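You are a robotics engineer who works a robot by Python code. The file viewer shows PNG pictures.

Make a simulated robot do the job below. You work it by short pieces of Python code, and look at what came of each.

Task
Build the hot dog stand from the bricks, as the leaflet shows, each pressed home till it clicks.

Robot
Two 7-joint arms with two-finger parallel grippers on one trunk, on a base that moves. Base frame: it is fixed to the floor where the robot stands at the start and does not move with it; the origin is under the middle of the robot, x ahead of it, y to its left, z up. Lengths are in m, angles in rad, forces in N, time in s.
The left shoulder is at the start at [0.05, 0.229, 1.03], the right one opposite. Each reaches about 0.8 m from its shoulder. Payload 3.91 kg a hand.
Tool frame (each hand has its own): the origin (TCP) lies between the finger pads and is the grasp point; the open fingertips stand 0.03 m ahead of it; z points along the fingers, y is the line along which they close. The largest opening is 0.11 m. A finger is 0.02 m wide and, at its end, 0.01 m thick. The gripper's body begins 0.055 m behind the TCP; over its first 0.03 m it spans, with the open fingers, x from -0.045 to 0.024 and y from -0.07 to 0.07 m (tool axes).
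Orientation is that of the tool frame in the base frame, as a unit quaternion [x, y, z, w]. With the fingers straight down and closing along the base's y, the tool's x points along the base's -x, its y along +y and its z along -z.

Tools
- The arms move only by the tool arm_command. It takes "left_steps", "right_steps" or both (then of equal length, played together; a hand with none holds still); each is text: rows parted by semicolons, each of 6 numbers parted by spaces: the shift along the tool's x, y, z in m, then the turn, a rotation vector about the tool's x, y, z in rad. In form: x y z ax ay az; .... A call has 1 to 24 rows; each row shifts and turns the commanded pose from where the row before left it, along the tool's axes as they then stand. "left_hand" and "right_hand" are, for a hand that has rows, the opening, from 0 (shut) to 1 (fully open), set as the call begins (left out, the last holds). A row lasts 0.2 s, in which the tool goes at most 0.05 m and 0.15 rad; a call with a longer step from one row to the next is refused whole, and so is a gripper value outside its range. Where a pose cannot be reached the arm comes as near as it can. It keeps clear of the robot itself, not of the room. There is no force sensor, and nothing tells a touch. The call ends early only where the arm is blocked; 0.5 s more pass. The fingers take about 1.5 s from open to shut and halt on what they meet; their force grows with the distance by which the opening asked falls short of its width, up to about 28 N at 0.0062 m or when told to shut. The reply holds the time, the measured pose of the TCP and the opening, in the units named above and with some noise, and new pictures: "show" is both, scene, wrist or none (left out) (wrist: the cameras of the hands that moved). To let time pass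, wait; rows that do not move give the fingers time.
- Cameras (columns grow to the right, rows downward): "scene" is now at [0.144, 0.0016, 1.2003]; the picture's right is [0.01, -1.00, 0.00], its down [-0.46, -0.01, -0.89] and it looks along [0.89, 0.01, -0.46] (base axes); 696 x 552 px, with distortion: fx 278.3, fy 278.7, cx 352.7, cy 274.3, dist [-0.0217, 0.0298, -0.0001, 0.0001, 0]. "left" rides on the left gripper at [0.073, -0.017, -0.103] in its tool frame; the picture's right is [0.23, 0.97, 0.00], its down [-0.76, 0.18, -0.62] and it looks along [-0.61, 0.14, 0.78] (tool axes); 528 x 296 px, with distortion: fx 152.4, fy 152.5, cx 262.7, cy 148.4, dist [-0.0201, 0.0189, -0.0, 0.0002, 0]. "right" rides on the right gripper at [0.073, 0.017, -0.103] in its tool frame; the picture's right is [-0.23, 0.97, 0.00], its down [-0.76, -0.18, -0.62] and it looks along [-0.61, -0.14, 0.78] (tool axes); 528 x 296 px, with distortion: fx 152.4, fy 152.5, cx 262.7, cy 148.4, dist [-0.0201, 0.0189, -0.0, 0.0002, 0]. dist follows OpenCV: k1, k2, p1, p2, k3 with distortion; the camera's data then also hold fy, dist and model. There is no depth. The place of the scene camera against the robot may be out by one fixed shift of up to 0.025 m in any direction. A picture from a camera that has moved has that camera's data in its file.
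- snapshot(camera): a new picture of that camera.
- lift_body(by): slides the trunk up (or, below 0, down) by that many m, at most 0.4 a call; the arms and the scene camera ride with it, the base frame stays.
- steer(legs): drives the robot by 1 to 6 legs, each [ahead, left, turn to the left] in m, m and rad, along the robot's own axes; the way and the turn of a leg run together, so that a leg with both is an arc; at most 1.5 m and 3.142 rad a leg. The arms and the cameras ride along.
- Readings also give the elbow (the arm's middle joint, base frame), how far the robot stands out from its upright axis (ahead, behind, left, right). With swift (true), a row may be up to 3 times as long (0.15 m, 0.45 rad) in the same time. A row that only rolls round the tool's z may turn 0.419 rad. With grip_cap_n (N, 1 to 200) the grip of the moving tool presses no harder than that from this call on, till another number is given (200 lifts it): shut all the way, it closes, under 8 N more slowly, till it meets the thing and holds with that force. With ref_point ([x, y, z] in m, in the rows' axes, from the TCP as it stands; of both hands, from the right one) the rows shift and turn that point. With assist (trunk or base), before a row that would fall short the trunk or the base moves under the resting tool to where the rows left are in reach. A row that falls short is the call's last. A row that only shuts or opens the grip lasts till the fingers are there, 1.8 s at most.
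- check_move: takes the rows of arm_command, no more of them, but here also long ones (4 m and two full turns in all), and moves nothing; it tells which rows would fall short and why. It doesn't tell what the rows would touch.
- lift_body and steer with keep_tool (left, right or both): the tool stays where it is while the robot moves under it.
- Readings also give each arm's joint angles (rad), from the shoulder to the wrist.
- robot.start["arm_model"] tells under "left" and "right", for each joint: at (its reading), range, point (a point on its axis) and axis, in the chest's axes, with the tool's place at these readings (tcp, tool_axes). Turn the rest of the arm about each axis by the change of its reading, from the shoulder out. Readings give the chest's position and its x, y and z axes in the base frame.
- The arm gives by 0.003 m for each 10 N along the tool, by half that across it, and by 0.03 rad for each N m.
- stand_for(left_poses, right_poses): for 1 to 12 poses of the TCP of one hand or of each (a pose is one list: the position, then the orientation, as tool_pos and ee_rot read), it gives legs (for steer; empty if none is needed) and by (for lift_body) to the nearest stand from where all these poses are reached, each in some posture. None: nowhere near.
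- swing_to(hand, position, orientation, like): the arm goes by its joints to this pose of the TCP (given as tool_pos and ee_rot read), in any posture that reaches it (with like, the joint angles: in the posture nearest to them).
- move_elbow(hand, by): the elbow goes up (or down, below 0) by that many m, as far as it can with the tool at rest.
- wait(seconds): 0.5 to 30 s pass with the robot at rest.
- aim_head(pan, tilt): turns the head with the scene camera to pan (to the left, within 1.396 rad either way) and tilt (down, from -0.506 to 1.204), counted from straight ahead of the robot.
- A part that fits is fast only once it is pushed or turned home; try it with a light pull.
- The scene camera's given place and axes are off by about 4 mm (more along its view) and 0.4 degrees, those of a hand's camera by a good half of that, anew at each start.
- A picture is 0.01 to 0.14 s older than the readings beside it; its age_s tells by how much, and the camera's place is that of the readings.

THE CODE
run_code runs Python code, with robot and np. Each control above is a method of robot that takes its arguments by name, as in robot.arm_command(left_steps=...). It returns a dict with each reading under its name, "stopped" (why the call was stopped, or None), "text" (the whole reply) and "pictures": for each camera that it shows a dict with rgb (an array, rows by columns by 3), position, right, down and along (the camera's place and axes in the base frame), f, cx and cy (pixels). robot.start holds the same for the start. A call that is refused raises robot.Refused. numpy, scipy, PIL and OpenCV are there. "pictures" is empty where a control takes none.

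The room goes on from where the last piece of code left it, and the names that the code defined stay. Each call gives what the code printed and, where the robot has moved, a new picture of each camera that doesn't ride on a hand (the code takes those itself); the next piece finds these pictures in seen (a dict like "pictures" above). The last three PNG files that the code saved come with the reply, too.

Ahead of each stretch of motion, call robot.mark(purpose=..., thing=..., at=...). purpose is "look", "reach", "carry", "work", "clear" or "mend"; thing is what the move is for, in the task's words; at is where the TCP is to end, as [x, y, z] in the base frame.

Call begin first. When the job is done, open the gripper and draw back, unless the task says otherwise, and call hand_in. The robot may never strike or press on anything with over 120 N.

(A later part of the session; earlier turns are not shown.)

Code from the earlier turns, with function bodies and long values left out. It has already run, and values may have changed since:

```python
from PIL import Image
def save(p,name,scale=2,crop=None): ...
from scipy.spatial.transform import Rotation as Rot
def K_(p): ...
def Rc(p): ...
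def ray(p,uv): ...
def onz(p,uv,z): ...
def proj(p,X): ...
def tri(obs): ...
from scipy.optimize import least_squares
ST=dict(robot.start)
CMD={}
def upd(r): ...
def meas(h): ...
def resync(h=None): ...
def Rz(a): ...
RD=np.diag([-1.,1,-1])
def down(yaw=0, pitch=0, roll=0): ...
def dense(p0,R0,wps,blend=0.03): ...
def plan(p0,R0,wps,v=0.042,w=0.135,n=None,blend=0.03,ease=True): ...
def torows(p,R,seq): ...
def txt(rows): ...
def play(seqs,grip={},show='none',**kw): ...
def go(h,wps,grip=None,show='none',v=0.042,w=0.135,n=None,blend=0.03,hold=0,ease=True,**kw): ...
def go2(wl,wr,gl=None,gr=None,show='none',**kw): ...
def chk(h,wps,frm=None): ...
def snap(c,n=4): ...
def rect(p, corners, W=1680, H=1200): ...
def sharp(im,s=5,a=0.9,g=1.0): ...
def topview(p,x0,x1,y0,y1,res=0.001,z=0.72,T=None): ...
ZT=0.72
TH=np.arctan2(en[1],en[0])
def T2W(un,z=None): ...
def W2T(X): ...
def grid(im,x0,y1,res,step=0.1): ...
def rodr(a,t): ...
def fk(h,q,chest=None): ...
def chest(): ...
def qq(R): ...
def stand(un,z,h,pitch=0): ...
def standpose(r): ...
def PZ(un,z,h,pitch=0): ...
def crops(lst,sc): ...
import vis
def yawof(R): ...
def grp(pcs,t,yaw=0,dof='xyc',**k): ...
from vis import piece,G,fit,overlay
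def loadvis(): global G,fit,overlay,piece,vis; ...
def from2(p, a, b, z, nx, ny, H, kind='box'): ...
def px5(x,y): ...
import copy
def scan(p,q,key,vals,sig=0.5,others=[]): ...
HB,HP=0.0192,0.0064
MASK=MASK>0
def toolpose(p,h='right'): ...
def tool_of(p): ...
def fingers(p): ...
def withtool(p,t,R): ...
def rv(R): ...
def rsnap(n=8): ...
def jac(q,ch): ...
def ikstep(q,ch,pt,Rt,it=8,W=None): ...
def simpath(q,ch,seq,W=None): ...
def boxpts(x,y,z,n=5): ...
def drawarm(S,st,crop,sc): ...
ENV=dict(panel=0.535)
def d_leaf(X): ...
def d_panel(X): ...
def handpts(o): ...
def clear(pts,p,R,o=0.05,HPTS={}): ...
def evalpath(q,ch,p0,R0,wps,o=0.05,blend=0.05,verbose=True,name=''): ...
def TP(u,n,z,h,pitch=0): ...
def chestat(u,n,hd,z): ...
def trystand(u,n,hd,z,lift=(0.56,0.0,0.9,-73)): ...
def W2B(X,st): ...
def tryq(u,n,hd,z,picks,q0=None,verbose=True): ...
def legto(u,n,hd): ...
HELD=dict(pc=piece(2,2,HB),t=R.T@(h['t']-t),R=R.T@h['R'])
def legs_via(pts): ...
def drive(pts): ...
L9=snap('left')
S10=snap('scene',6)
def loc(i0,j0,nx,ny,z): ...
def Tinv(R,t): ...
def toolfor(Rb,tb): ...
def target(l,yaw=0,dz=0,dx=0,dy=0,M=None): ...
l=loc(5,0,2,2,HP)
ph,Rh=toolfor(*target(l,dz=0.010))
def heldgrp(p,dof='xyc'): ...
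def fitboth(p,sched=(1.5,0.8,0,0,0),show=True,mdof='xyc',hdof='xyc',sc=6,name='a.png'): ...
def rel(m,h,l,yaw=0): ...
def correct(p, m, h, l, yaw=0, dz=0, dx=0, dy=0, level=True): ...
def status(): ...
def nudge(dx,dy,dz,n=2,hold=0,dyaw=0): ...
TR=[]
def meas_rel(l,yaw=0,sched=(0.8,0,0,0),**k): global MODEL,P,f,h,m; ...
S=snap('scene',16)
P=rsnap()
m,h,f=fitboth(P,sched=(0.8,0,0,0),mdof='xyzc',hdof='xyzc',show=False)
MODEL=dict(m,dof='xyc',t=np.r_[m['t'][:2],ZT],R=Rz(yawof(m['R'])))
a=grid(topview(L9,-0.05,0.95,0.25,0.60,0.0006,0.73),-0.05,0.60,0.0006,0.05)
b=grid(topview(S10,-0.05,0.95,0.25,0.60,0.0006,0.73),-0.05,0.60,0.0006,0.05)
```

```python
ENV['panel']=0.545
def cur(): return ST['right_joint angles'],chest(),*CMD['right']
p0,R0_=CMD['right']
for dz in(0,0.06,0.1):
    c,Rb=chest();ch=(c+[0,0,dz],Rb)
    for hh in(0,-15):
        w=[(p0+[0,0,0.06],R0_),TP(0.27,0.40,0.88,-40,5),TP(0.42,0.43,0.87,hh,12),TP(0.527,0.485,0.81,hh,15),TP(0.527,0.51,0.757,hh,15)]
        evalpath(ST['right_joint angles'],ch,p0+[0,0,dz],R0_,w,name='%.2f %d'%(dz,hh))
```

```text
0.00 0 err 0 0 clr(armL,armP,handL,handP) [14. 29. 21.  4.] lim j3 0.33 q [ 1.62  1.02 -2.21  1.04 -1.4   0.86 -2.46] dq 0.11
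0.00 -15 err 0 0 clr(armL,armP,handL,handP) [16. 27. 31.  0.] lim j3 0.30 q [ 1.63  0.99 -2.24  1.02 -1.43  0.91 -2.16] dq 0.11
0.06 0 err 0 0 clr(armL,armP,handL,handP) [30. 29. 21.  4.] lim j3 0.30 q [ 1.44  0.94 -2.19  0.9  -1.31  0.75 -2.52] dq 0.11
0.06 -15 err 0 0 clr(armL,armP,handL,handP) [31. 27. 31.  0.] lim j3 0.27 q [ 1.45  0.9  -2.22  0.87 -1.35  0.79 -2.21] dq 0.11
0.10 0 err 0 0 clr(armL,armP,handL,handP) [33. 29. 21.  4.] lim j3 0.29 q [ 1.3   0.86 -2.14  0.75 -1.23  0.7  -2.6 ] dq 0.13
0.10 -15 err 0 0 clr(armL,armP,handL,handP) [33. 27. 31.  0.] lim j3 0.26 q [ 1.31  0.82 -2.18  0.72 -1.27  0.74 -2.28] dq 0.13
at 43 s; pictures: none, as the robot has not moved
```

```python
robot.mark(purpose='clear',thing='red 2x2 brick',at=(CMD['right'][0]+[0,0,0.06]).tolist())
play({'right':[CMD['right']]},{'right':0.052})
upd(robot.lift_body(by=0.06));resync();status()
w=[TP(0.24,0.35,0.87,-55,4),TP(0.38,0.44,0.87,-15,12)]
evalpath(*cur(),w);chk('right',w)
robot.mark(purpose='reach',thing='white 2x2 brick',at=T2W([0.527,0.51],0.757).tolist())
go('right',w,blend=0.08);status();print(W2T(ST['right_elbow']),ST['right_elbow'])
R11=rsnap();save(R11,'right.png',3)
```

```text
right at [0.7869 0.3152 0.7608] err mm [ 1.2  1.9 -0.9] rot mrad [-1. -6.  1.] open 0.0528 t 43.4
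t 44.7 err [0. 0. 0.] [0. 0. 0.] q [1.707, 0.182, -2.218, 1.384, -1.285, 0.998, 0.325] chest [0.3157, 0.1507, 1.139]
 err 0 0 clr(armL,armP,handL,handP) [75. 88. 65. 65.] lim j3 0.33 q [ 1.79  0.8  -2.24  1.28 -1.48  1.09 -1.77] dq 0.11
every row is in reach
right at [0.9941 0.0351 0.869 ] err mm [ 0.  -0.2 -1. ] rot mrad [-1. -0. -0.] open 0.0528 t 47.8
t 47.8 err [ 0.  -0.2 -1. ] [-1. -0. -0.] q [1.756, 0.824, -2.175, 1.278, -1.52, 1.117, -1.77] chest [0.3153, 0.1507, 1.1379]
[0.5953 0.2413] [0.7547, -0.1336, 1.1687]
at 48 s; pictures: scene, right.png
```

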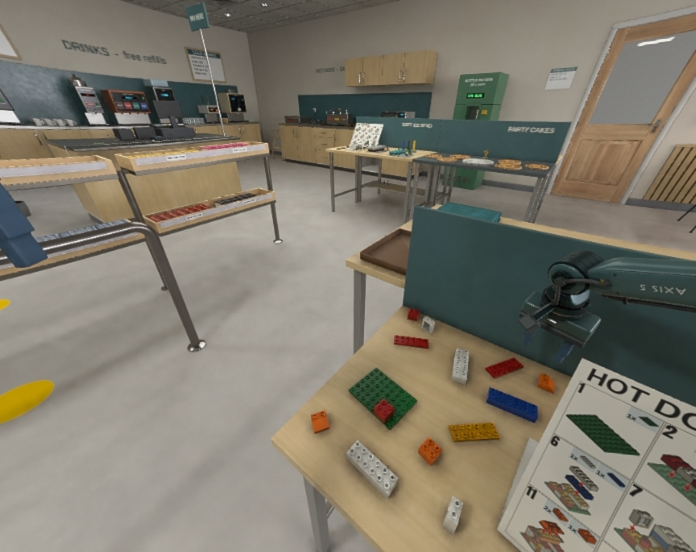

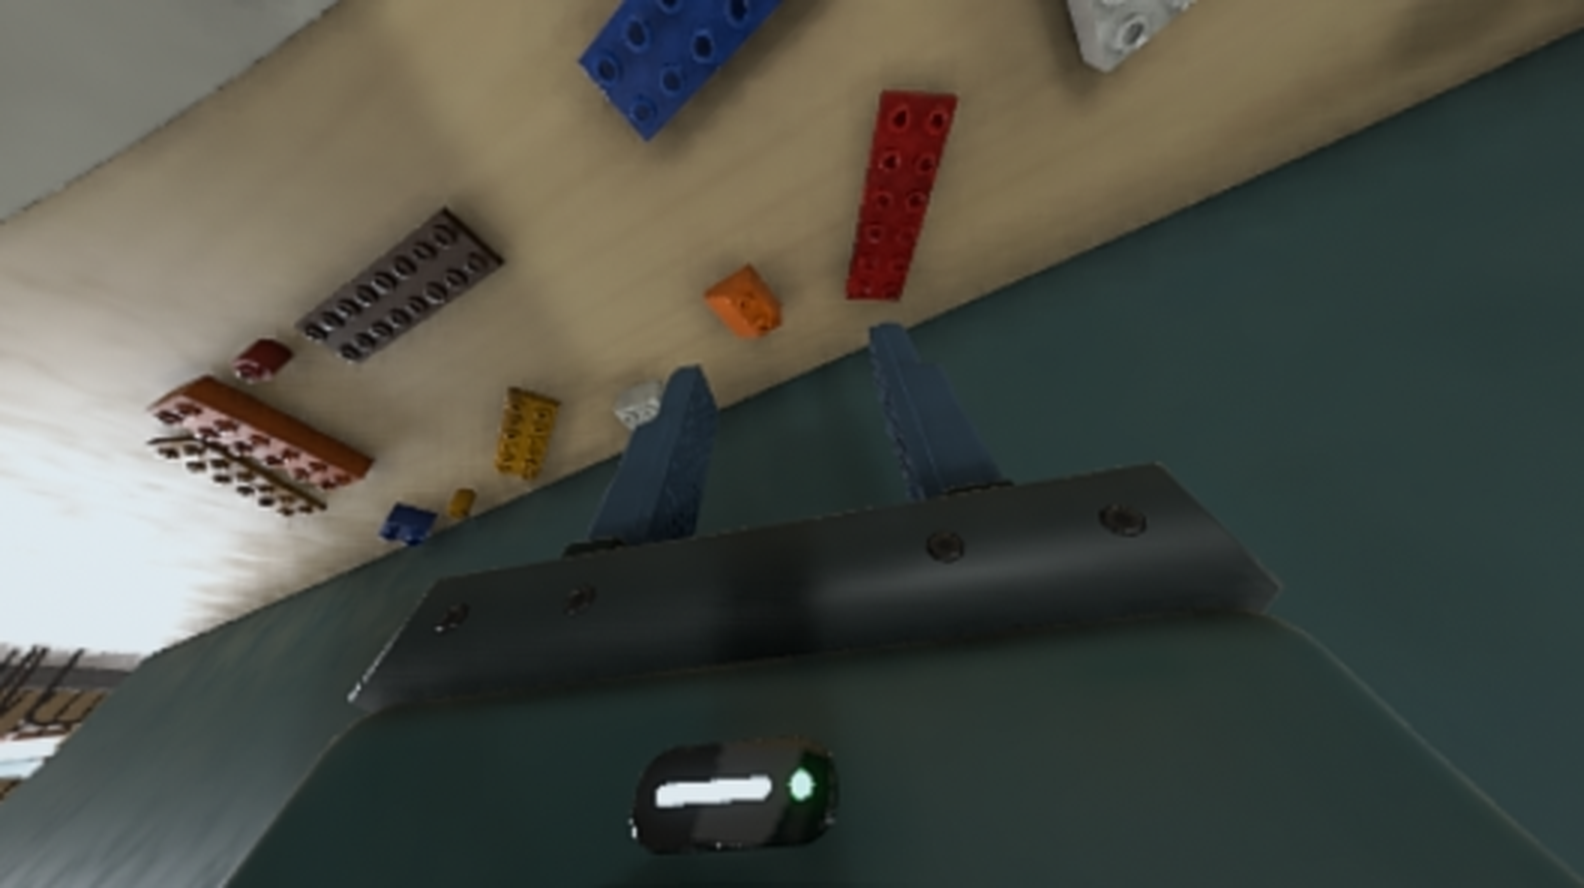

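```python
def px3(*a): return [((x-1)/3,(y-1)/3) for x,y in a]
print('panel',W2T(onz(R11,px3((1560,38),(1200,205),(940,315),(740,402),(560,478),(300,590)),ZT)))
print('leaflet foot',W2T(onz(R11,px3((335,2),(5,222)),ZT)))
S11=snap('scene',8)
a=grid(topview(R11,0.2,0.95,0.28,0.58,0.0005,0.7264),0.2,0.58,0.0005,0.05)
Image.fromarray(a).save('a.png')
PCS={}
def T2g(nx,ny,H,u,n,deg,kind='box'): return grp(piece(nx,ny,H,kind),T2W([u,n]),TH-np.pi/2+np.radians(deg))
def g2T(g): return np.round(W2T(g['t']),4),round(float((np.degrees(yawof(g['R'])-TH+np.pi/2)+180)%360-180),1)
```

```text
panel [[0.0875 0.5451]
 [0.1914 0.5478]
 [0.3247 0.5466]
 [0.4692 0.5477]
 [0.6486 0.5463]
 [1.0631 0.5472]]
leaflet foot [[0.4852 0.3086]
 [0.6899 0.2896]]
at 48 s; pictures: a.png
```

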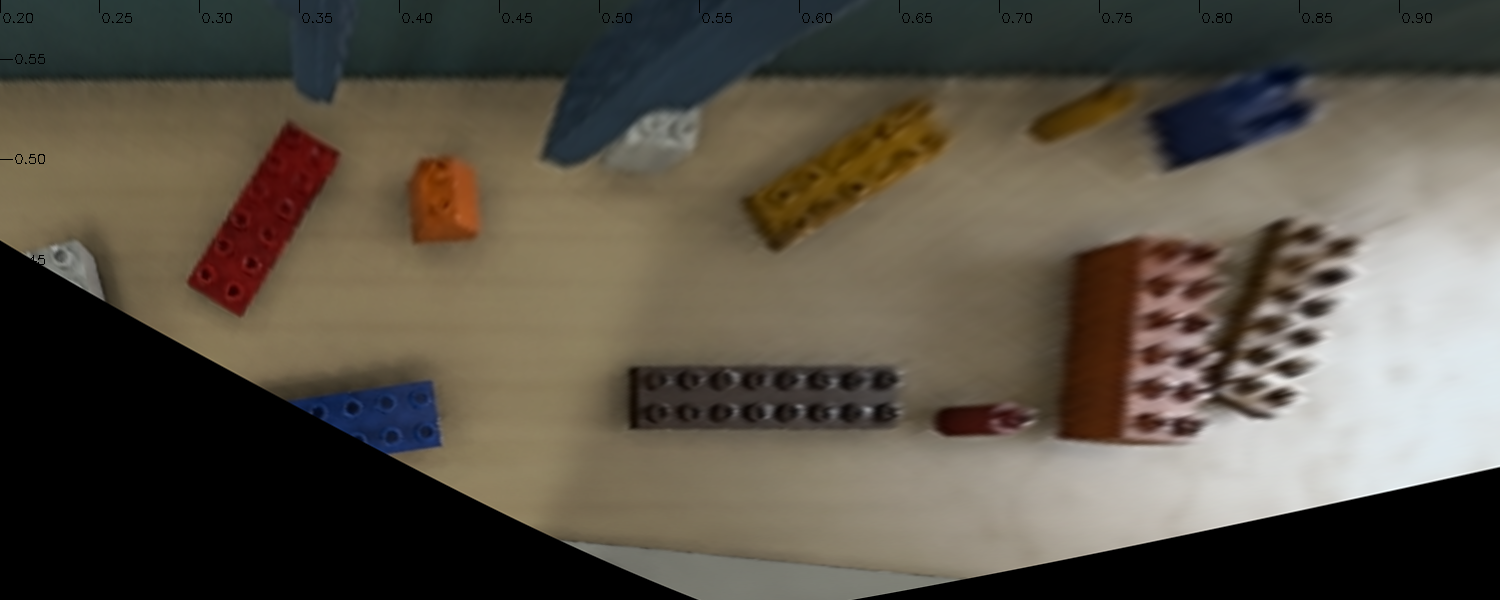

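```python
ENV['panel']=0.546
PCS=dict(rp2=T2g(6,2,HP,0.332,0.470,58),slope2=T2g(2,2,HB,0.424,0.476,0,'slope'),white=T2g(2,2,HB,0.523,0.51,-10),yp2=T2g(6,2,HP,0.621,0.491,32),
 yround=T2g(1,1,HB,0.728,0.515,0,'round'),brown=T2g(8,2,HP,0.583,0.381,0),rround=T2g(1,1,HB,0.683,0.369,0,'round'),o26=T2g(6,2,HB,0.757,0.408,85),yp3=T2g(6,2,HP,0.838,0.42,70),blue=T2g(6,2,HB,0.372,0.362,8),spare=T2g(2,2,HB,0.80,0.512,20,'slope'))
def fitpiece(p,k,sched=(2,1.2,0.6,0,0,0),dof=None,near=0.12,quiet=False):
    g=PCS[k];g['dof']=dof or('xy' if g['pcs'][0]['kind']=='round' else 'xyc')
    oth=[dict(v,dof='') for n,v in PCS.items() if n!=k and np.linalg.norm(v['t']-g['t'])<near]
    hand=p['cam']=='right'
    f=fit(p,[g]+oth+([fingers(p)] if hand else []),MASK if hand else None,sched=sched,sig=0.7 if hand else 0.5)
    if not quiet: print(k,*g2T(g),'z %.4f'%g['t'][2],'cost %.2f'%f['cost'],'step',np.abs(f['step']).max())
    return g
for k in PCS: fitpiece(R11,k)
Image.fromarray(overlay(R11,list(PCS.values()),roi=(40,0,330,190),sc=5,both=False)).save('a.png')
```

```text
rp2 [0.3317 0.4711] 58.1 z 0.7200 cost 0.42 step 0.01
slope2 [0.4225 0.4779] 4.7 z 0.7200 cost 0.61 step 0.65
white [0.5146 0.5035] -2.6 z 0.7200 cost 0.40 step 0.27
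yp2 [0.6249 0.4948] 31.7 z 0.7200 cost 0.72 step 0.94
yround [0.732  0.5202] 0.0 z 0.7200 cost 1.27 step 0.13
brown [0.5831 0.3817] -0.0 z 0.7200 cost 0.72 step 0.02
rround [0.6831 0.3704] 0.0 z 0.7200 cost 1.14 step 0.03
o26 [0.7594 0.4075] 84.5 z 0.7200 cost 1.58 step 0.48
yp3 [0.841  0.4211] 67.6 z 0.7200 cost 2.07 step 0.67
blue [0.3664 0.3656] 8.6 z 0.7200 cost 0.61 step 2.73
spare [0.8041 0.5198] 28.0 z 0.7200 cost 1.57 step 17.97
at 48 s; pictures: a.png
```

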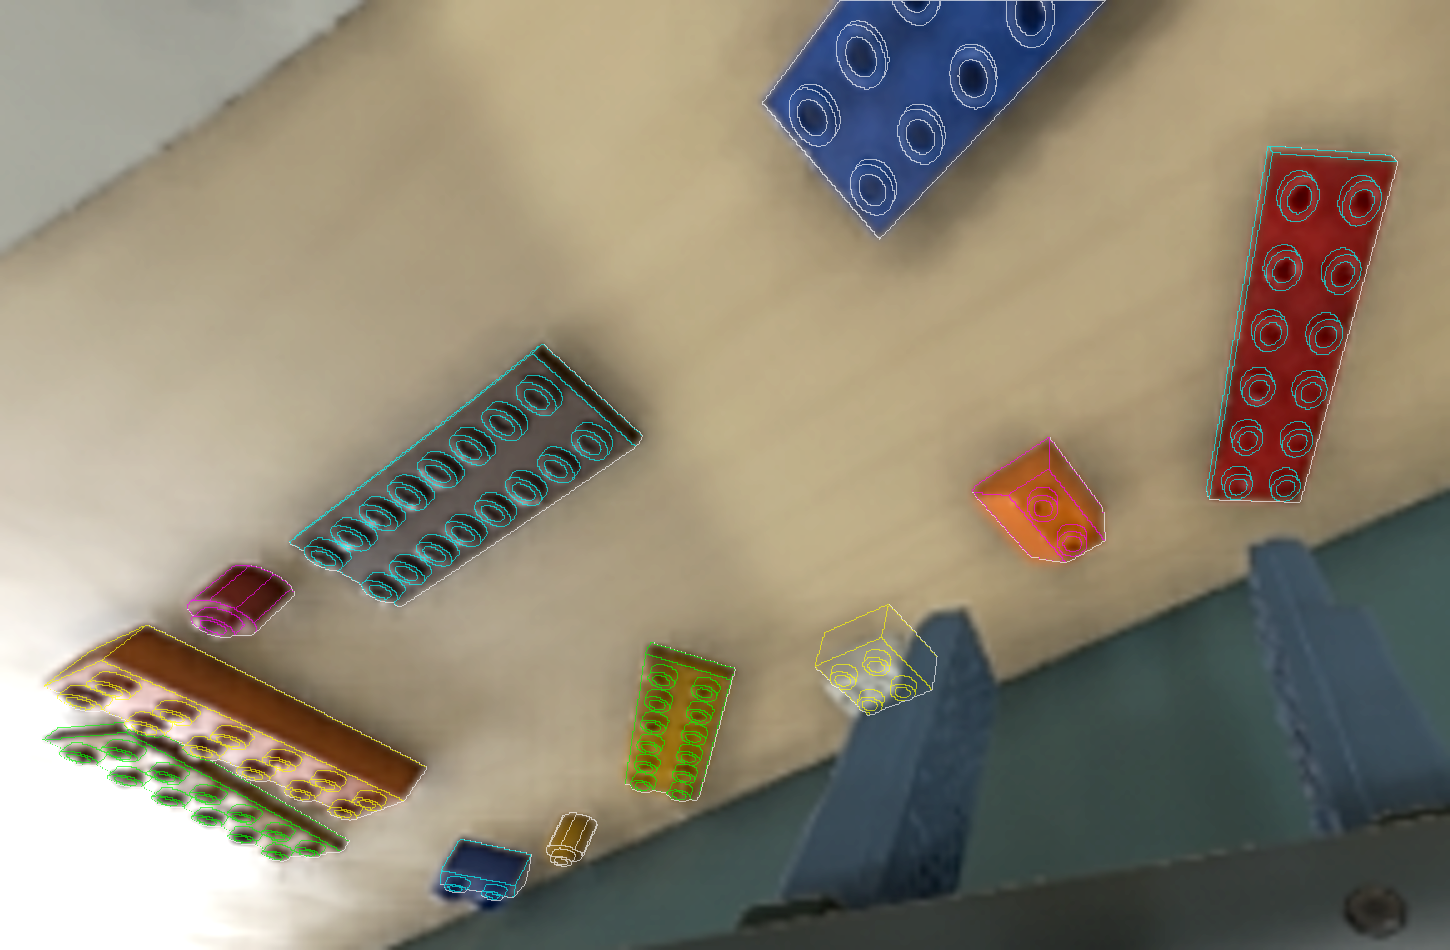

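```python
PCS['white']=T2g(2,2,HB,0.523,0.513,-10)
w=[TP(0.50,0.465,0.85,-10,16),TP(0.52,0.49,0.81,-10,18)]
q,i1=evalpath(*cur(),w);evalpath(q,chest(),*w[-1],[TP(0.523,0.513,0.757,-10,18)]);chk('right',w)
print('now',clear(fk('right',ST['right_joint angles'],chest())[2],*CMD['right']))
```

```text
err 0 0 clr(armL,armP,handL,handP) [54. 57. 39. 24.] lim j3 0.32 q [ 1.66  1.06 -2.24  1.21 -1.61  0.86 -2.06] dq 0.06
 err 0 0 clr(armL,armP,handL,handP) [28. 34. 73.  1.] lim j3 0.33 q [ 1.45  0.93 -2.19  0.93 -1.46  0.75 -2.21] dq 0.10
every row is in reach
now [0.0797 0.0895 0.0653 0.0662]
at 48 s; pictures: scene
```

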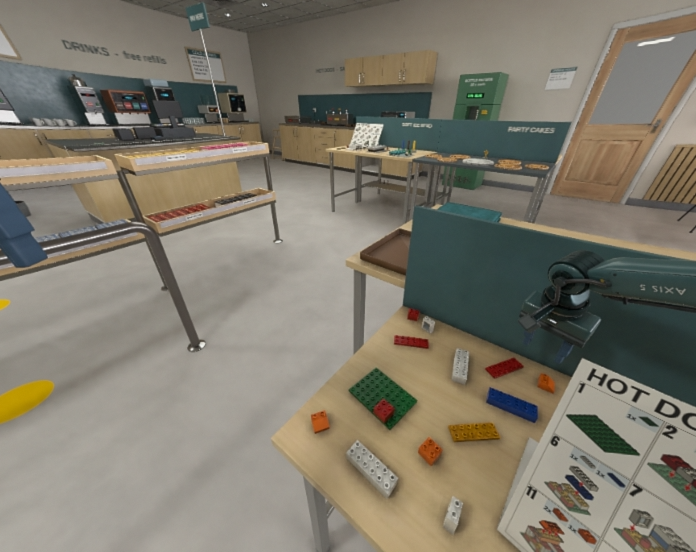

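```python
w=[TP(0.48,0.46,0.855,-10,16),TP(0.52,0.485,0.805,-10,18)]
robot.mark(purpose='reach',thing='white 2x2 brick',at=T2W([0.523,0.505],0.757).tolist())
go('right',w,v=0.035,blend=0.05);status()
def nowclear(o=0.05): print('clear now (armL,armP,handL,handP)',np.round(clear(fk('right',ST['right_joint angles'],chest())[2],*meas('right'),o)*1e3))
nowclear()
P=rsnap();g=fitpiece(P,'white');g=fitpiece(P,'white',sched=(1,0,0,0))
Image.fromarray(overlay(P,[g],sc=8,pad=18)).save('a.png');save(P,'right.png',2)
```

```text
right at [ 1.0085 -0.1108  0.8042] err mm [-0.3  0.2 -0.8] rot mrad [0. 3. 0.] open 0.0528 t 49.4
t 49.4 err [-0.3  0.2 -0.8] [0. 3. 0.] q [1.607, 1.08, -2.173, 1.23, -1.662, 0.878, -2.046] chest [0.3154, 0.1505, 1.1383]
clear now (armL,armP,handL,handP) [48. 62. 65. 29.]
white [0.5181 0.513 ] -6.5 z 0.7200 cost 1.10 step 1.15
white [0.518 0.513] -6.3 z 0.7200 cost 1.10 step 1.18
at 49 s; pictures: scene, a.png, right.png
```

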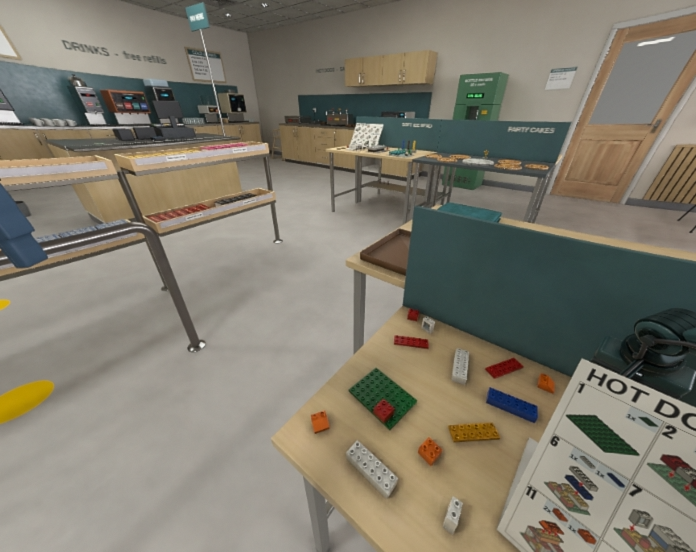

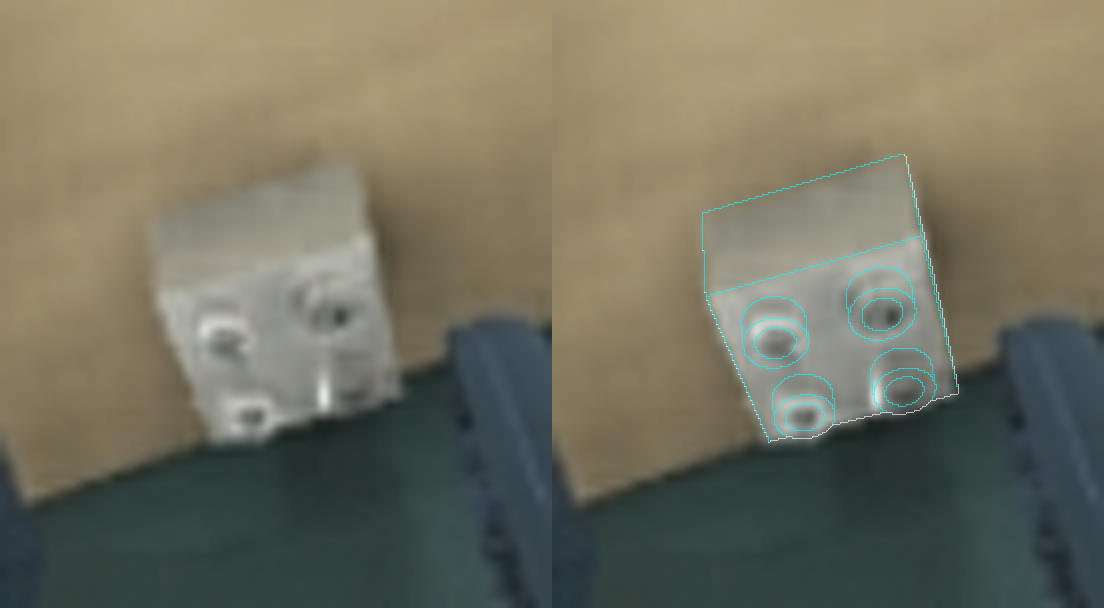

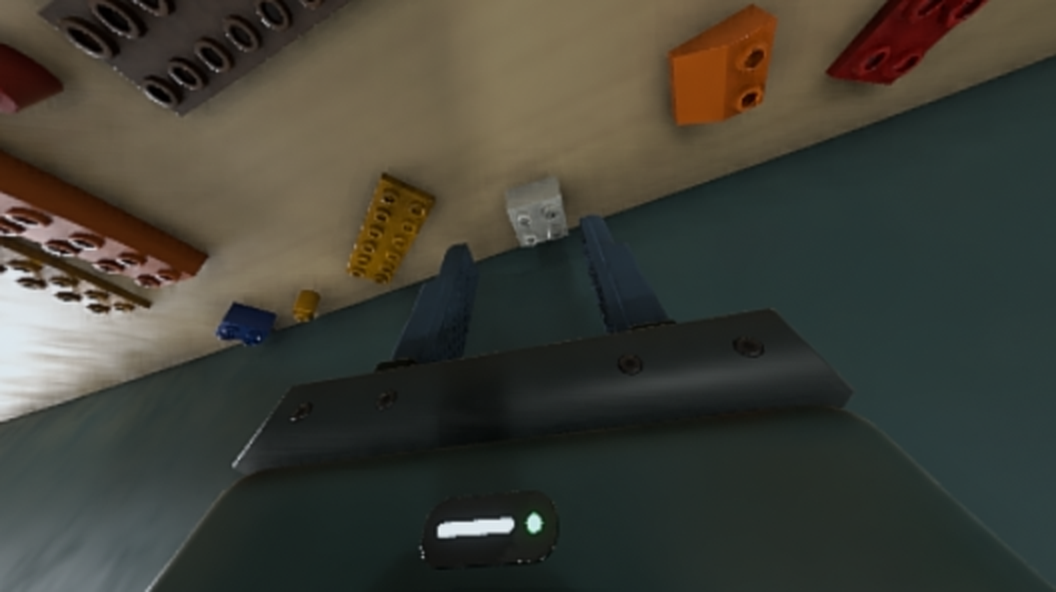

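```python
def grasp_pose(g,k,pitch=0,tip=0.007,along=0,zb=None):
    # the tool faces along the piece's x turned by k*90 deg
    yaw=yawof(g['R'])+k*np.pi/2;th=np.radians(pitch);fwd=Rz(yaw)[:,0];H=min(g['pcs'][0]['H'],0.03)
    zc=tip+0.01*abs(np.sin(th));sh=(H-zc)/2*np.tan(th)
    p=g['t']+fwd*(along+sh-0.03*np.sin(th));p[2]=(ZT if zb is None else zb)+zc+0.03*np.cos(th)
    return p,down(yaw,th)
def take(k,kk,opening=0.0,cap=None):
    # close, then measure the piece in the hand; its axes are renamed so that it can be laid with its x along the tool's facing
    global HELD,P
    play({'right':[CMD['right']]},{'right':opening},**({} if cap is None else {'grip_cap_n':cap}))
    P=rsnap();g=PCS[k];t,R=tool_of(P)
    g['t']=g['t']-R[:,1]*(R[:,1]@(g['t']-t));g['t'][2]=ZT
    if g['pcs'][0]['kind']!='round': g['R']=Rz(yawof(R@RD)-kk*np.pi/2)
    fitpiece(P,k,sched=(1,0.5,0,0,0));pc=g['pcs'][0]
    Rg=Rz(yawof(R@RD)-kk*np.pi/2)
    print('yaw vs hand mrad',round((yawof(Rg.T@g['R']))*1e3,1))
    HELD=dict(pc=pc,t=R.T@(g['t']-t),R=R.T@Rg,name=k);print('in tool',np.round(HELD['t']*1e3,2))
    Image.fromarray(overlay(P,[g],sc=6,pad=12)).save('a.png');del PCS[k]
g=PCS['white'];pg,Rg=grasp_pose(g,1,18,0.007)
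w=[(pg-Rg[:,2]*0.022,Rg),(pg,Rg)];evalpath(*cur(),w,blend=0.01)
robot.mark(purpose='reach',thing='white 2x2 brick',at=pg.tolist())
go('right',w,v=0.02,blend=0.012);nowclear()
P=rsnap();fitpiece(P,'white',sched=(1,0,0,0));t,R=tool_of(P);print('in tool',R.T@(PCS['white']['t']-t)*1e3, R.T@(g['t']-pg)*1e3)
take('white',1)
```

```text
err 0 0 clr(armL,armP,handL,handP) [26. 42. 67. 10.] lim j3 0.40 q [ 1.44  0.96 -2.14  1.   -1.53  0.76 -2.22] dq 0.08
right at [ 1.0284 -0.113   0.7584] err mm [-0.8 -0.5 -0.2] rot mrad [4. 0. 3.] open 0.0528 t 50.7
clear now (armL,armP,handL,handP) [25. 43. 78. 11.]
white [0.5203 0.5141] -7.3 z 0.7200 cost 0.98 step 3.14
in tool [ 2.5981 -1.5327 39.5121] [ 3.242  -2.294  39.5343]
right at [ 1.0284 -0.1131  0.7584] err mm [-0.8 -0.6 -0.2] rot mrad [4. 0. 3.] open 0.0302 t 51.4
white [0.5193 0.5145] -7.1 z 0.7200 cost 1.05 step 1.38
yaw vs hand mrad -15.7
in tool [ 2.31 -0.39 39.61]
at 51 s; pictures: scene, a.png
```

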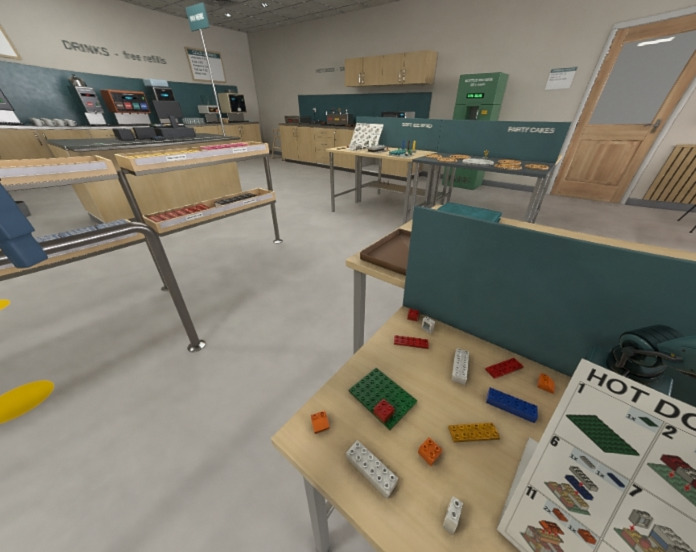

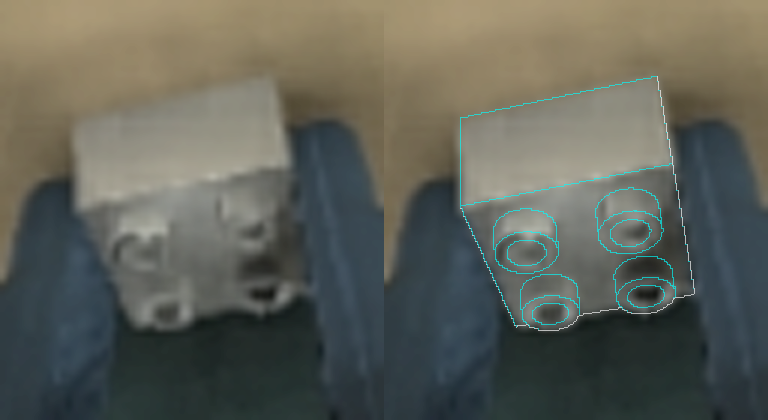

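```python
S=snap('scene',8)
# place of the head camera, corrected by pieces that the hand camera has measured
def calscene(S,gs):
    obs=[]
    for g in gs:
        h=copy.deepcopy(g);h['dof']='xyc';fit(S,[h],sig=0.5,sched=(3,2,1.2,0.6,0,0,0))
        c=lambda q:vis.corners(q['pcs'][0],q['R'],q['t'])[1::2]
        obs.append((c(g),proj(S,c(h))))
    def cam(x):
        q=dict(S);q['position']=S['position']+x[:3];Rn=Rot.from_rotvec(x[3:]).as_matrix()@vis.camR(S);q['right'],q['down'],q['along']=Rn.T;return q
    s=least_squares(lambda x:np.r_[np.concatenate([(proj(cam(x),X)-u).ravel() for X,u in obs])/0.3,x[:3]/0.01,x[3:]/0.006],np.zeros(6));print(s.x,np.abs(s.fun[:-6]*0.3).max());return cam(s.x)
Sc=calscene(S,[MODEL,PCS['blue'],PCS['rp2']])
PCS.update(redB=T2g(2,2,HB,0.057,0.512,15),win2=T2g(1,2,2*HB,0.113,0.492,60,'window'),rp1=T2g(6,2,HP,0.103,0.408,28),whiteB=T2g(6,2,HB,0.246,0.405,102),
  yp1=T2g(6,2,HP,0.322,0.255,40),o22=T2g(2,2,HB,0.267,0.165,-12),win1=T2g(1,2,2*HB,0.335,0.095,0,'window'),whiteA=T2g(6,2,HB,0.192,0.075,-4),slope1=T2g(2,2,HB,0.058,0.082,-120,'slope'))
a=grid(topview(Sc,-0.02,0.46,0.0,0.58,0.0005,0.7264),-0.02,0.58,0.0005,0.05);Image.fromarray(a).save('b.png')
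for k in['redB','win2','rp1','whiteB','yp1','o22','win1','whiteA','slope1']: fitpiece(Sc,k)
Image.fromarray(overlay(Sc,list(PCS.values())+[MODEL],roi=(300,300,570,540),sc=5,both=False)).save('a.png')
```

```text
[-0.0085  0.0105 -0.002   0.0011 -0.0035 -0.0075] 0.376874319417027
redB [0.0532 0.5154] 14.0 z 0.7200 cost 1.58 step 7.19
win2 [0.1129 0.487 ] 75.9 z 0.7200 cost 1.55 step 1.16
rp1 [0.0988 0.4105] 26.7 z 0.7200 cost 0.67 step 0.42
whiteB [0.2424 0.3992] 104.6 z 0.7200 cost 1.18 step 0.3
yp1 [0.3196 0.2575] 41.0 z 0.7200 cost 0.73 step 0.33
o22 [0.2645 0.1646] -13.8 z 0.7200 cost 0.85 step 0.93
win1 [0.332  0.0934] 3.0 z 0.7200 cost 1.23 step 0.03
whiteA [0.1918 0.0726] -5.2 z 0.7200 cost 1.08 step 0.1
slope1 [0.0567 0.0789] -123.0 z 0.7200 cost 1.41 step 8.41
at 51 s; pictures: b.png, a.png
```

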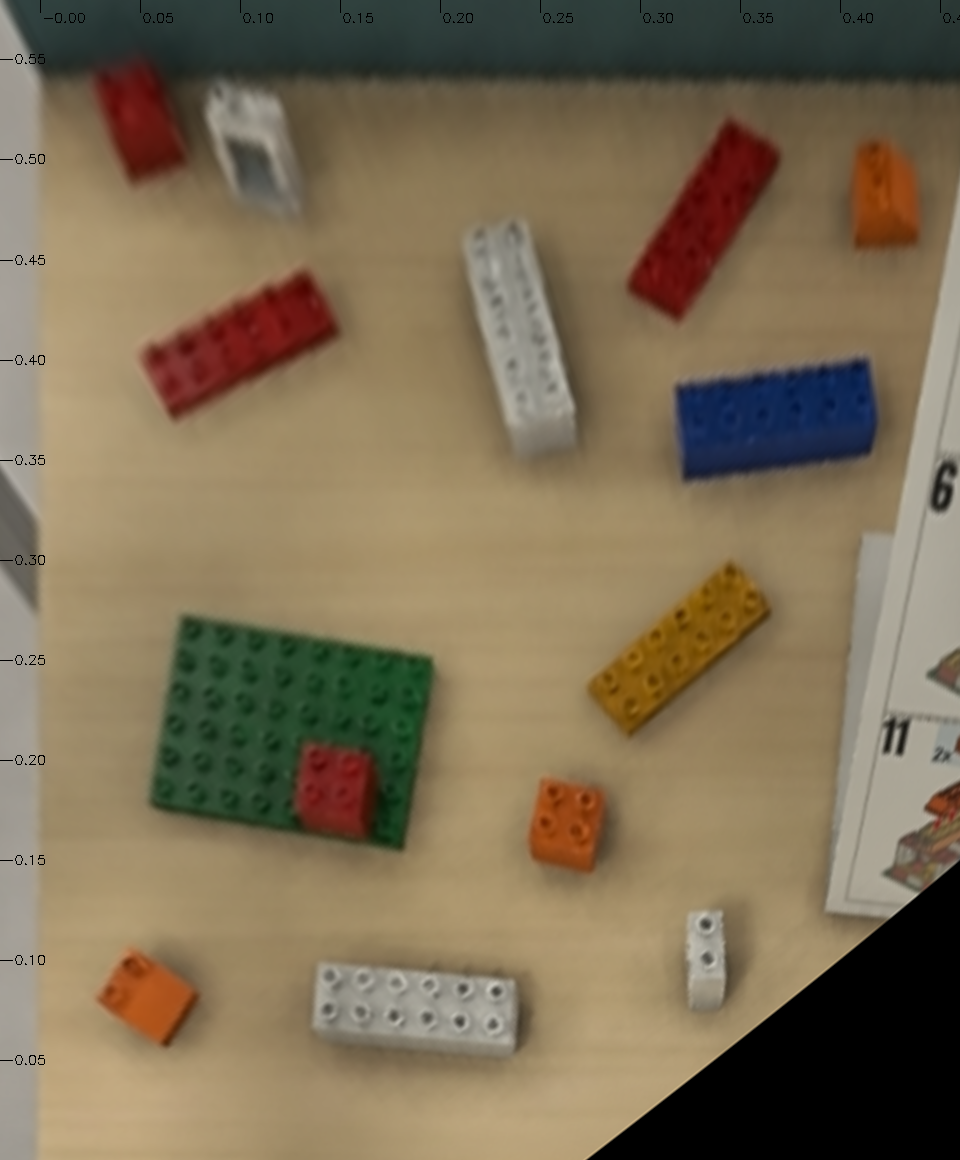

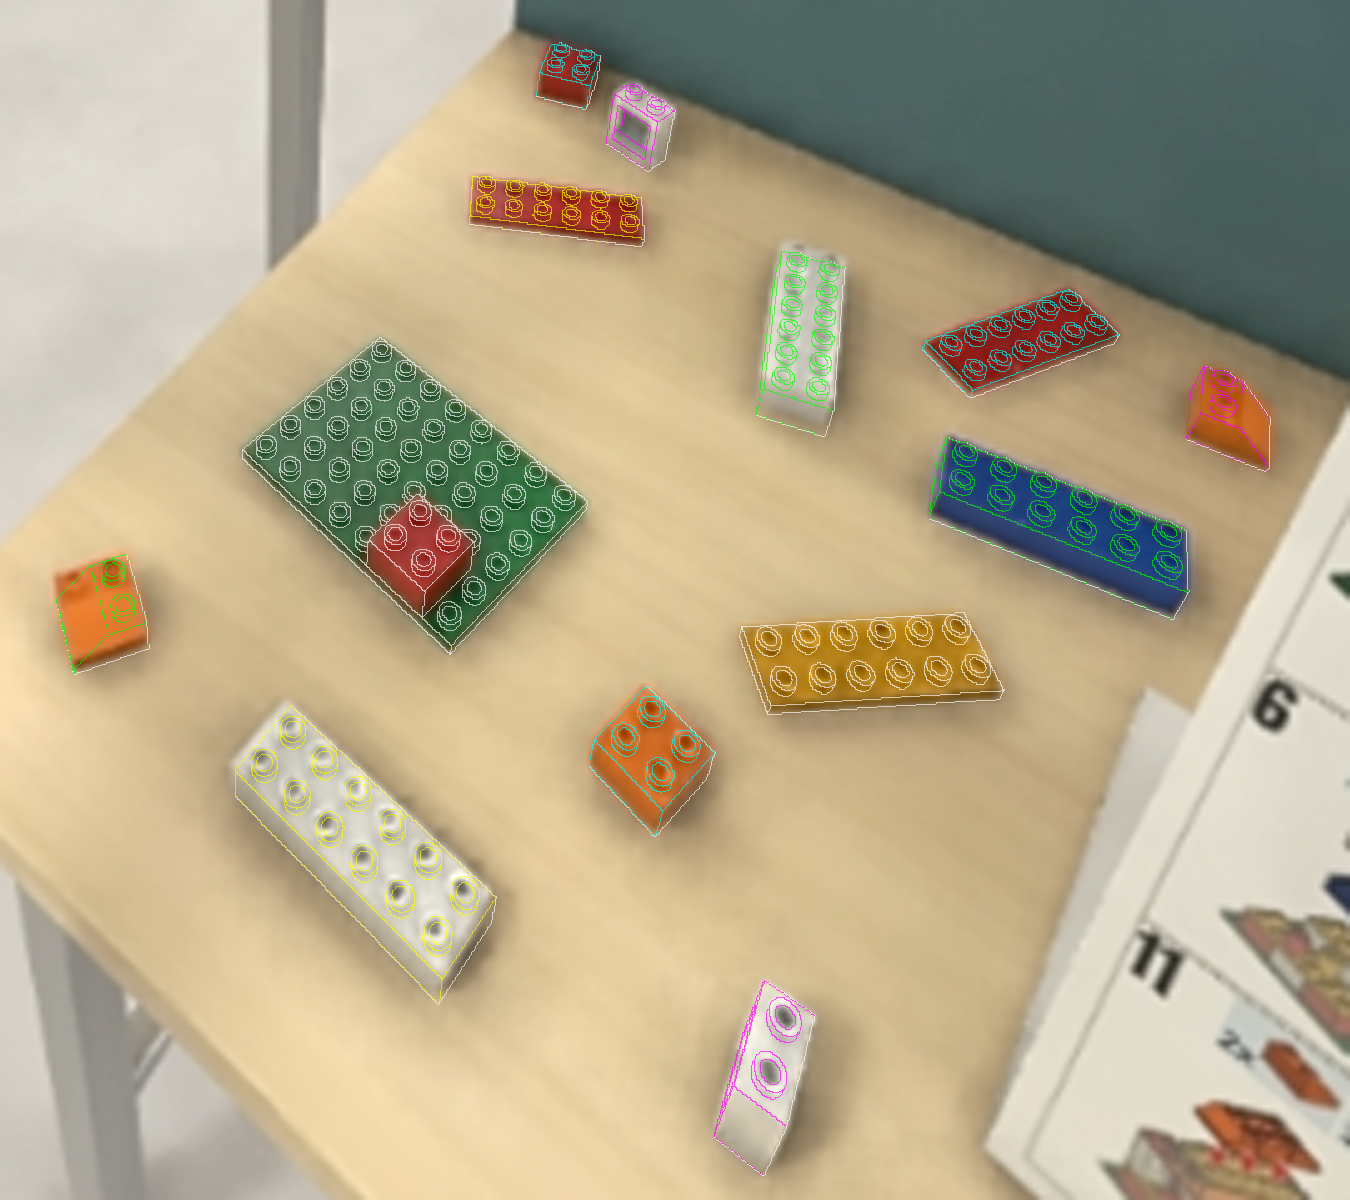

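```python
PCS['slope1']=T2g(2,2,HB,0.0567,0.0789,-33,'slope');PCS['whiteB']=T2g(6,2,HB,0.241,0.405,104.6)
for k in['slope1','whiteB']: fitpiece(Sc,k,sched=(0.8,0.4,0,0,0))
p0,R0_=CMD['right']
w=[(p0+[0,0,0.012]-R0_[:,2]*0.045,R0_),TP(0.44,0.45,0.86,-25,18),TP(0.30,0.36,0.87,-90,18)]
evalpath(*cur(),w);chk('right',w)
robot.mark(purpose='carry',thing='white 2x2 brick',at=(MODEL['t']+MODEL['R']@loc(3,0,2,2,HP)+[0,0,0.038]).tolist())
go('right',w,blend=0.06)
r=drive([(0.355,-0.281,37.6),(0.24,-0.279,60)]);status()
```

```text
slope1 [0.0557 0.0795] -32.3 z 0.7200 cost 0.85 step 1.56
whiteB [0.2407 0.4055] 104.5 z 0.7200 cost 1.13 step 0.84
 err 0 0 clr(armL,armP,handL,handP) [30. 45. 41. 13.] lim j3 0.40 q [ 1.65  0.5  -2.05  1.1  -1.41  1.51 -0.36] dq 0.12
every row is in reach
right at [0.9308 0.1302 0.8702] err mm [-1.8 -0.1  0.2] rot mrad [-4.  3. -0.] open 0.0302 t 54.7
base [ 0.2409 -0.2817] 1.1384 60.106739947144355 hand [-0.0932  0.2373] 0.8698 -67.29235209687927 t 57.3
t 57.3 err [0. 0. 0.] [0. 0. 0.] q [1.648, 0.506, -2.049, 1.101, -1.412, 1.506, -0.363] chest [0.3175, 0.3224, 1.1384]
at 57 s; pictures: scene
```

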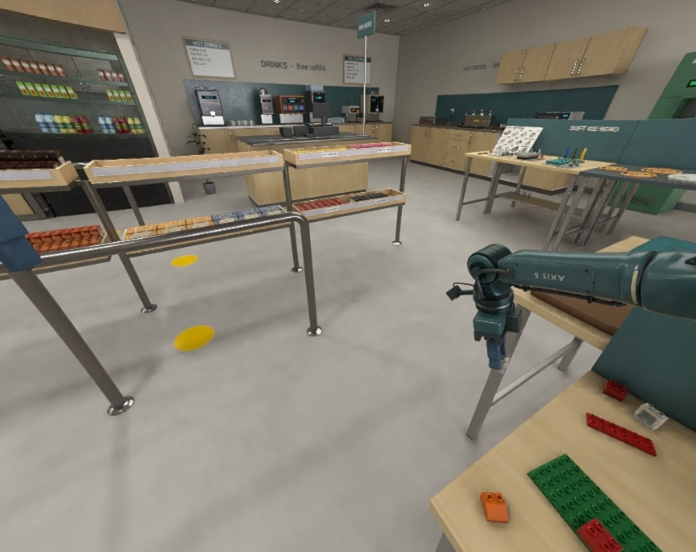

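```python
l=loc(3,0,2,2,HP);YW=-np.pi/2   # the piece's own axes against the model's
def hoverpose(l,yaw,dz,dx=0,dy=0): return toolfor(*target(l,yaw,dz,dx,dy))
ph,Rh=hoverpose(l,YW,0.010,-0.004);print(W2T(ph),ph[2],np.degrees(yawof(Rh@RD)-TH))
w=[(ph+[0,0,0.05],Rh),(ph,Rh)]
evalpath(*cur(),w);chk('right',w)
robot.mark(purpose='carry',thing='white 2x2 brick',at=hoverpose(l,YW,0)[0].tolist())
go('right',w,v=0.035,blend=0.04);status()
e,r=meas_rel(l,YW,sched=(2,1.2,0.6,0,0,0),show=True,sc=5)
m3,h3,f=fitboth(P,sched=(0,0,0,0),mdof='xyzc',hdof='xyzc',show=False);rel(m3,h3,l,YW)
```

```text
[0.106  0.1864] 0.7747999999999999 -99.39154484264176
 err 0 0 clr(armL,armP,handL,handP) [111. 231. 257. 268.] lim j3 0.34 q [ 1.6   1.02 -2.22  1.81 -1.58  1.24  0.41] dq 0.10
every row is in reach
right at [0.8032 0.3551 0.7754] err mm [-0.2 -1.2  0.6] rot mrad [-2. -0. -0.] open 0.0302 t 59.5
t 59.5 err [-0.2 -1.2  0.6] [-2. -0. -0.] q [1.564, 1.038, -2.166, 1.815, -1.597, 1.279, 0.408] chest [0.3186, 0.3226, 1.1347]
model [0.8273 0.3305 0.72  ] yaw -1.9463 | held in tool [ 2.55  0.11 39.53] | cost 0.72 step 0.4
   off target mm [-4.23  0.86 10.62] rot mrad [ 1.  -1.5  9.9]
model [0.8273 0.3308 0.7206] yaw -1.9462 | held in tool [ 2.79  0.09 38.98] | cost 0.69 step 0.49
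   off target mm [-4.35  0.95 10.48] rot mrad [ 1.  -1.5  7.6]
at 60 s; pictures: scene, a.png
```

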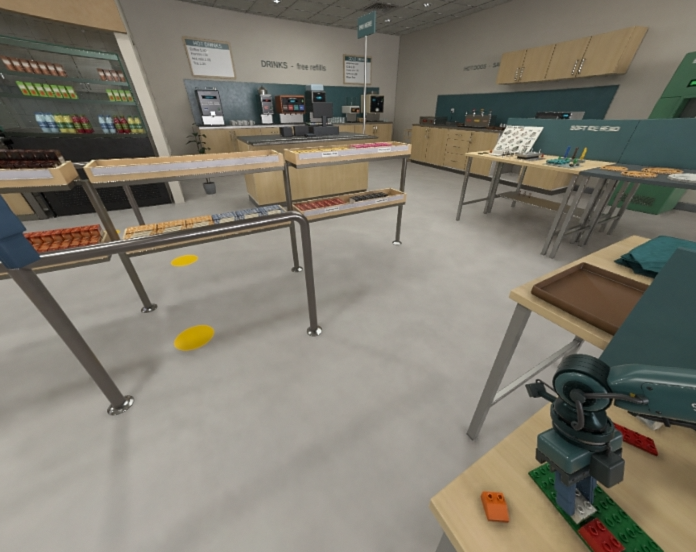

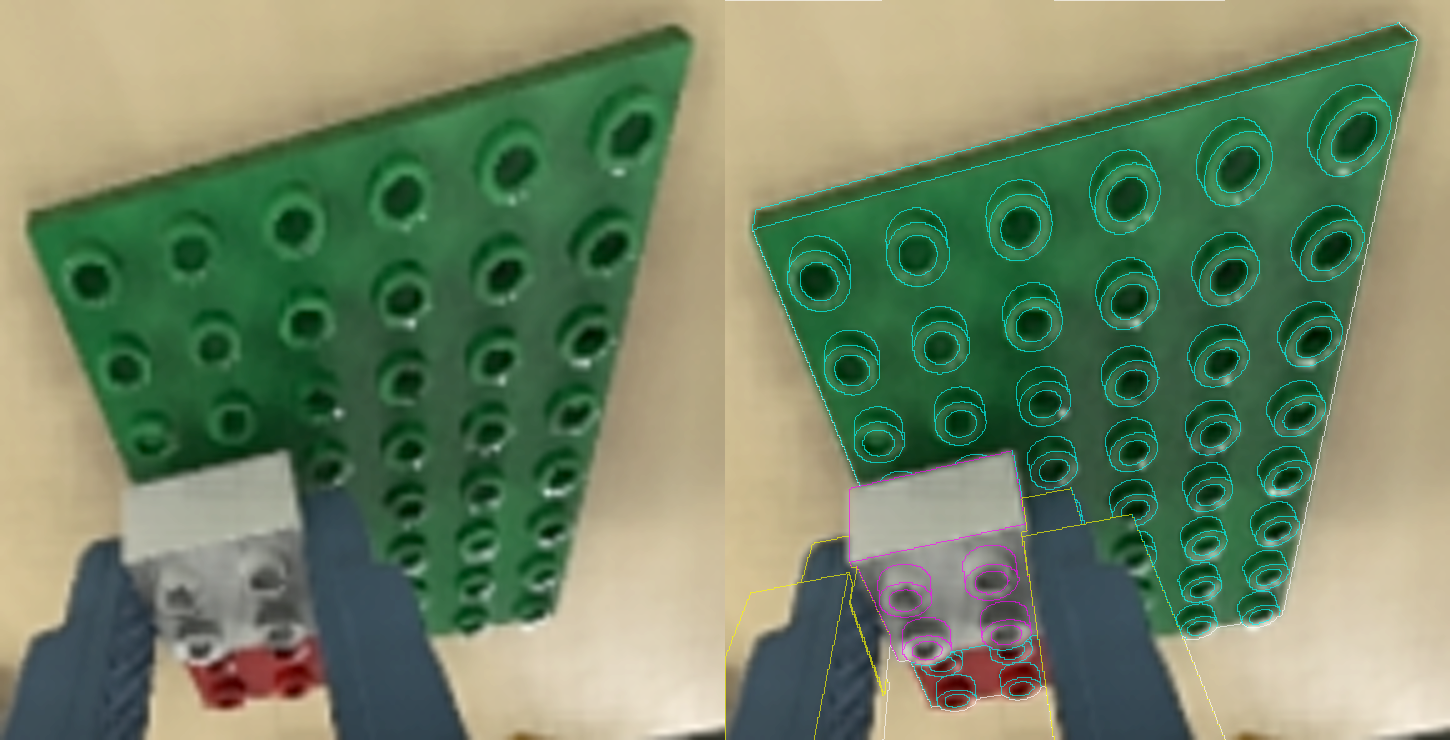

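```python
def shift(e,dx=0,dy=0,dz=5.5,n=2,dyaw=0):
    nudge(dx-e[0]*1e3,dy-e[1]*1e3,dz-e[2]*1e3,n=n,dyaw=dyaw)
shift(e,0.2,0,5.8)
e,r=meas_rel(l,YW)
```

```text
right at [0.801  0.3531 0.77  ] err mm [0.  0.6 0. ] rot mrad [-2. -0. -0.] open 0.0302 t 60.2
model [0.8279 0.3324 0.72  ] yaw -1.9475 | held in tool [ 2.53  0.   39.54] | cost 0.66 step 3.07
   off target mm [ 0.45 -0.45  5.22] rot mrad [ 1.  -1.5  3.5]
at 60 s; pictures: scene
```

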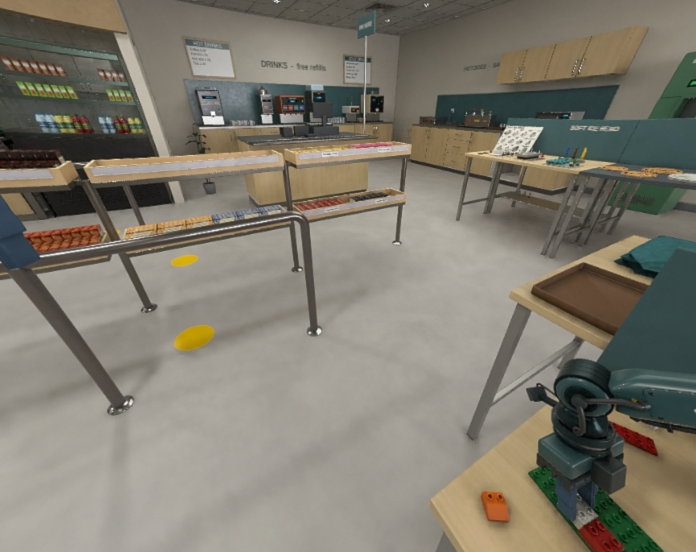

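```python
def give(F,R):
    f=R.T@np.array([0,0,-F]);return R@(f*np.array([0.00015,0.00015,0.0003]))
def press(e,F=35,dx=0,dy=0,hold=3,zc=3.3):
    global PRE
    c,C=CMD['right'];a=c+MODEL['R']@np.array([dx,dy,0])*1e-3;b=a-[0,0,max(0,e[2]-zc*1e-3)];PRE=b.copy()
    d=give(F,C);seq=[((a+b)/2*[0,0,1]+a*[1,1,0],C),(b+0.1*d,C),(b+0.5*d,C),(b+d,C)]+[(b+d,C)]*hold
    play({'right':seq})
def refit(l,yaw,hdof='xyzc',sched=(1.2,0.6,0,0,0,0),mdof='xyzc',**k):
    e,r=meas_rel(l,yaw,mdof=mdof,hdof=hdof,sched=sched,**k);return e,r
robot.mark(purpose='work',thing='white 2x2 brick',at=hoverpose(l,YW,0)[0].tolist())
press(e,35,dy=0.3)
e,r=refit(l,YW,show=True,sc=5)
```

```text
right at [0.8018 0.3515 0.7653] err mm [1.1 0.5 7.2] rot mrad [-4.  0.  1.] open 0.0302 t 61.7
model [0.8285 0.331  0.7207] yaw -1.9435 | held in tool [ 2.47  0.   39.7 ] | cost 0.68 step 0.44
   off target mm [ 0.64 -0.16 -0.27] rot mrad [ 1.3 -4.1 -4.9]
at 62 s; pictures: scene, a.png
```

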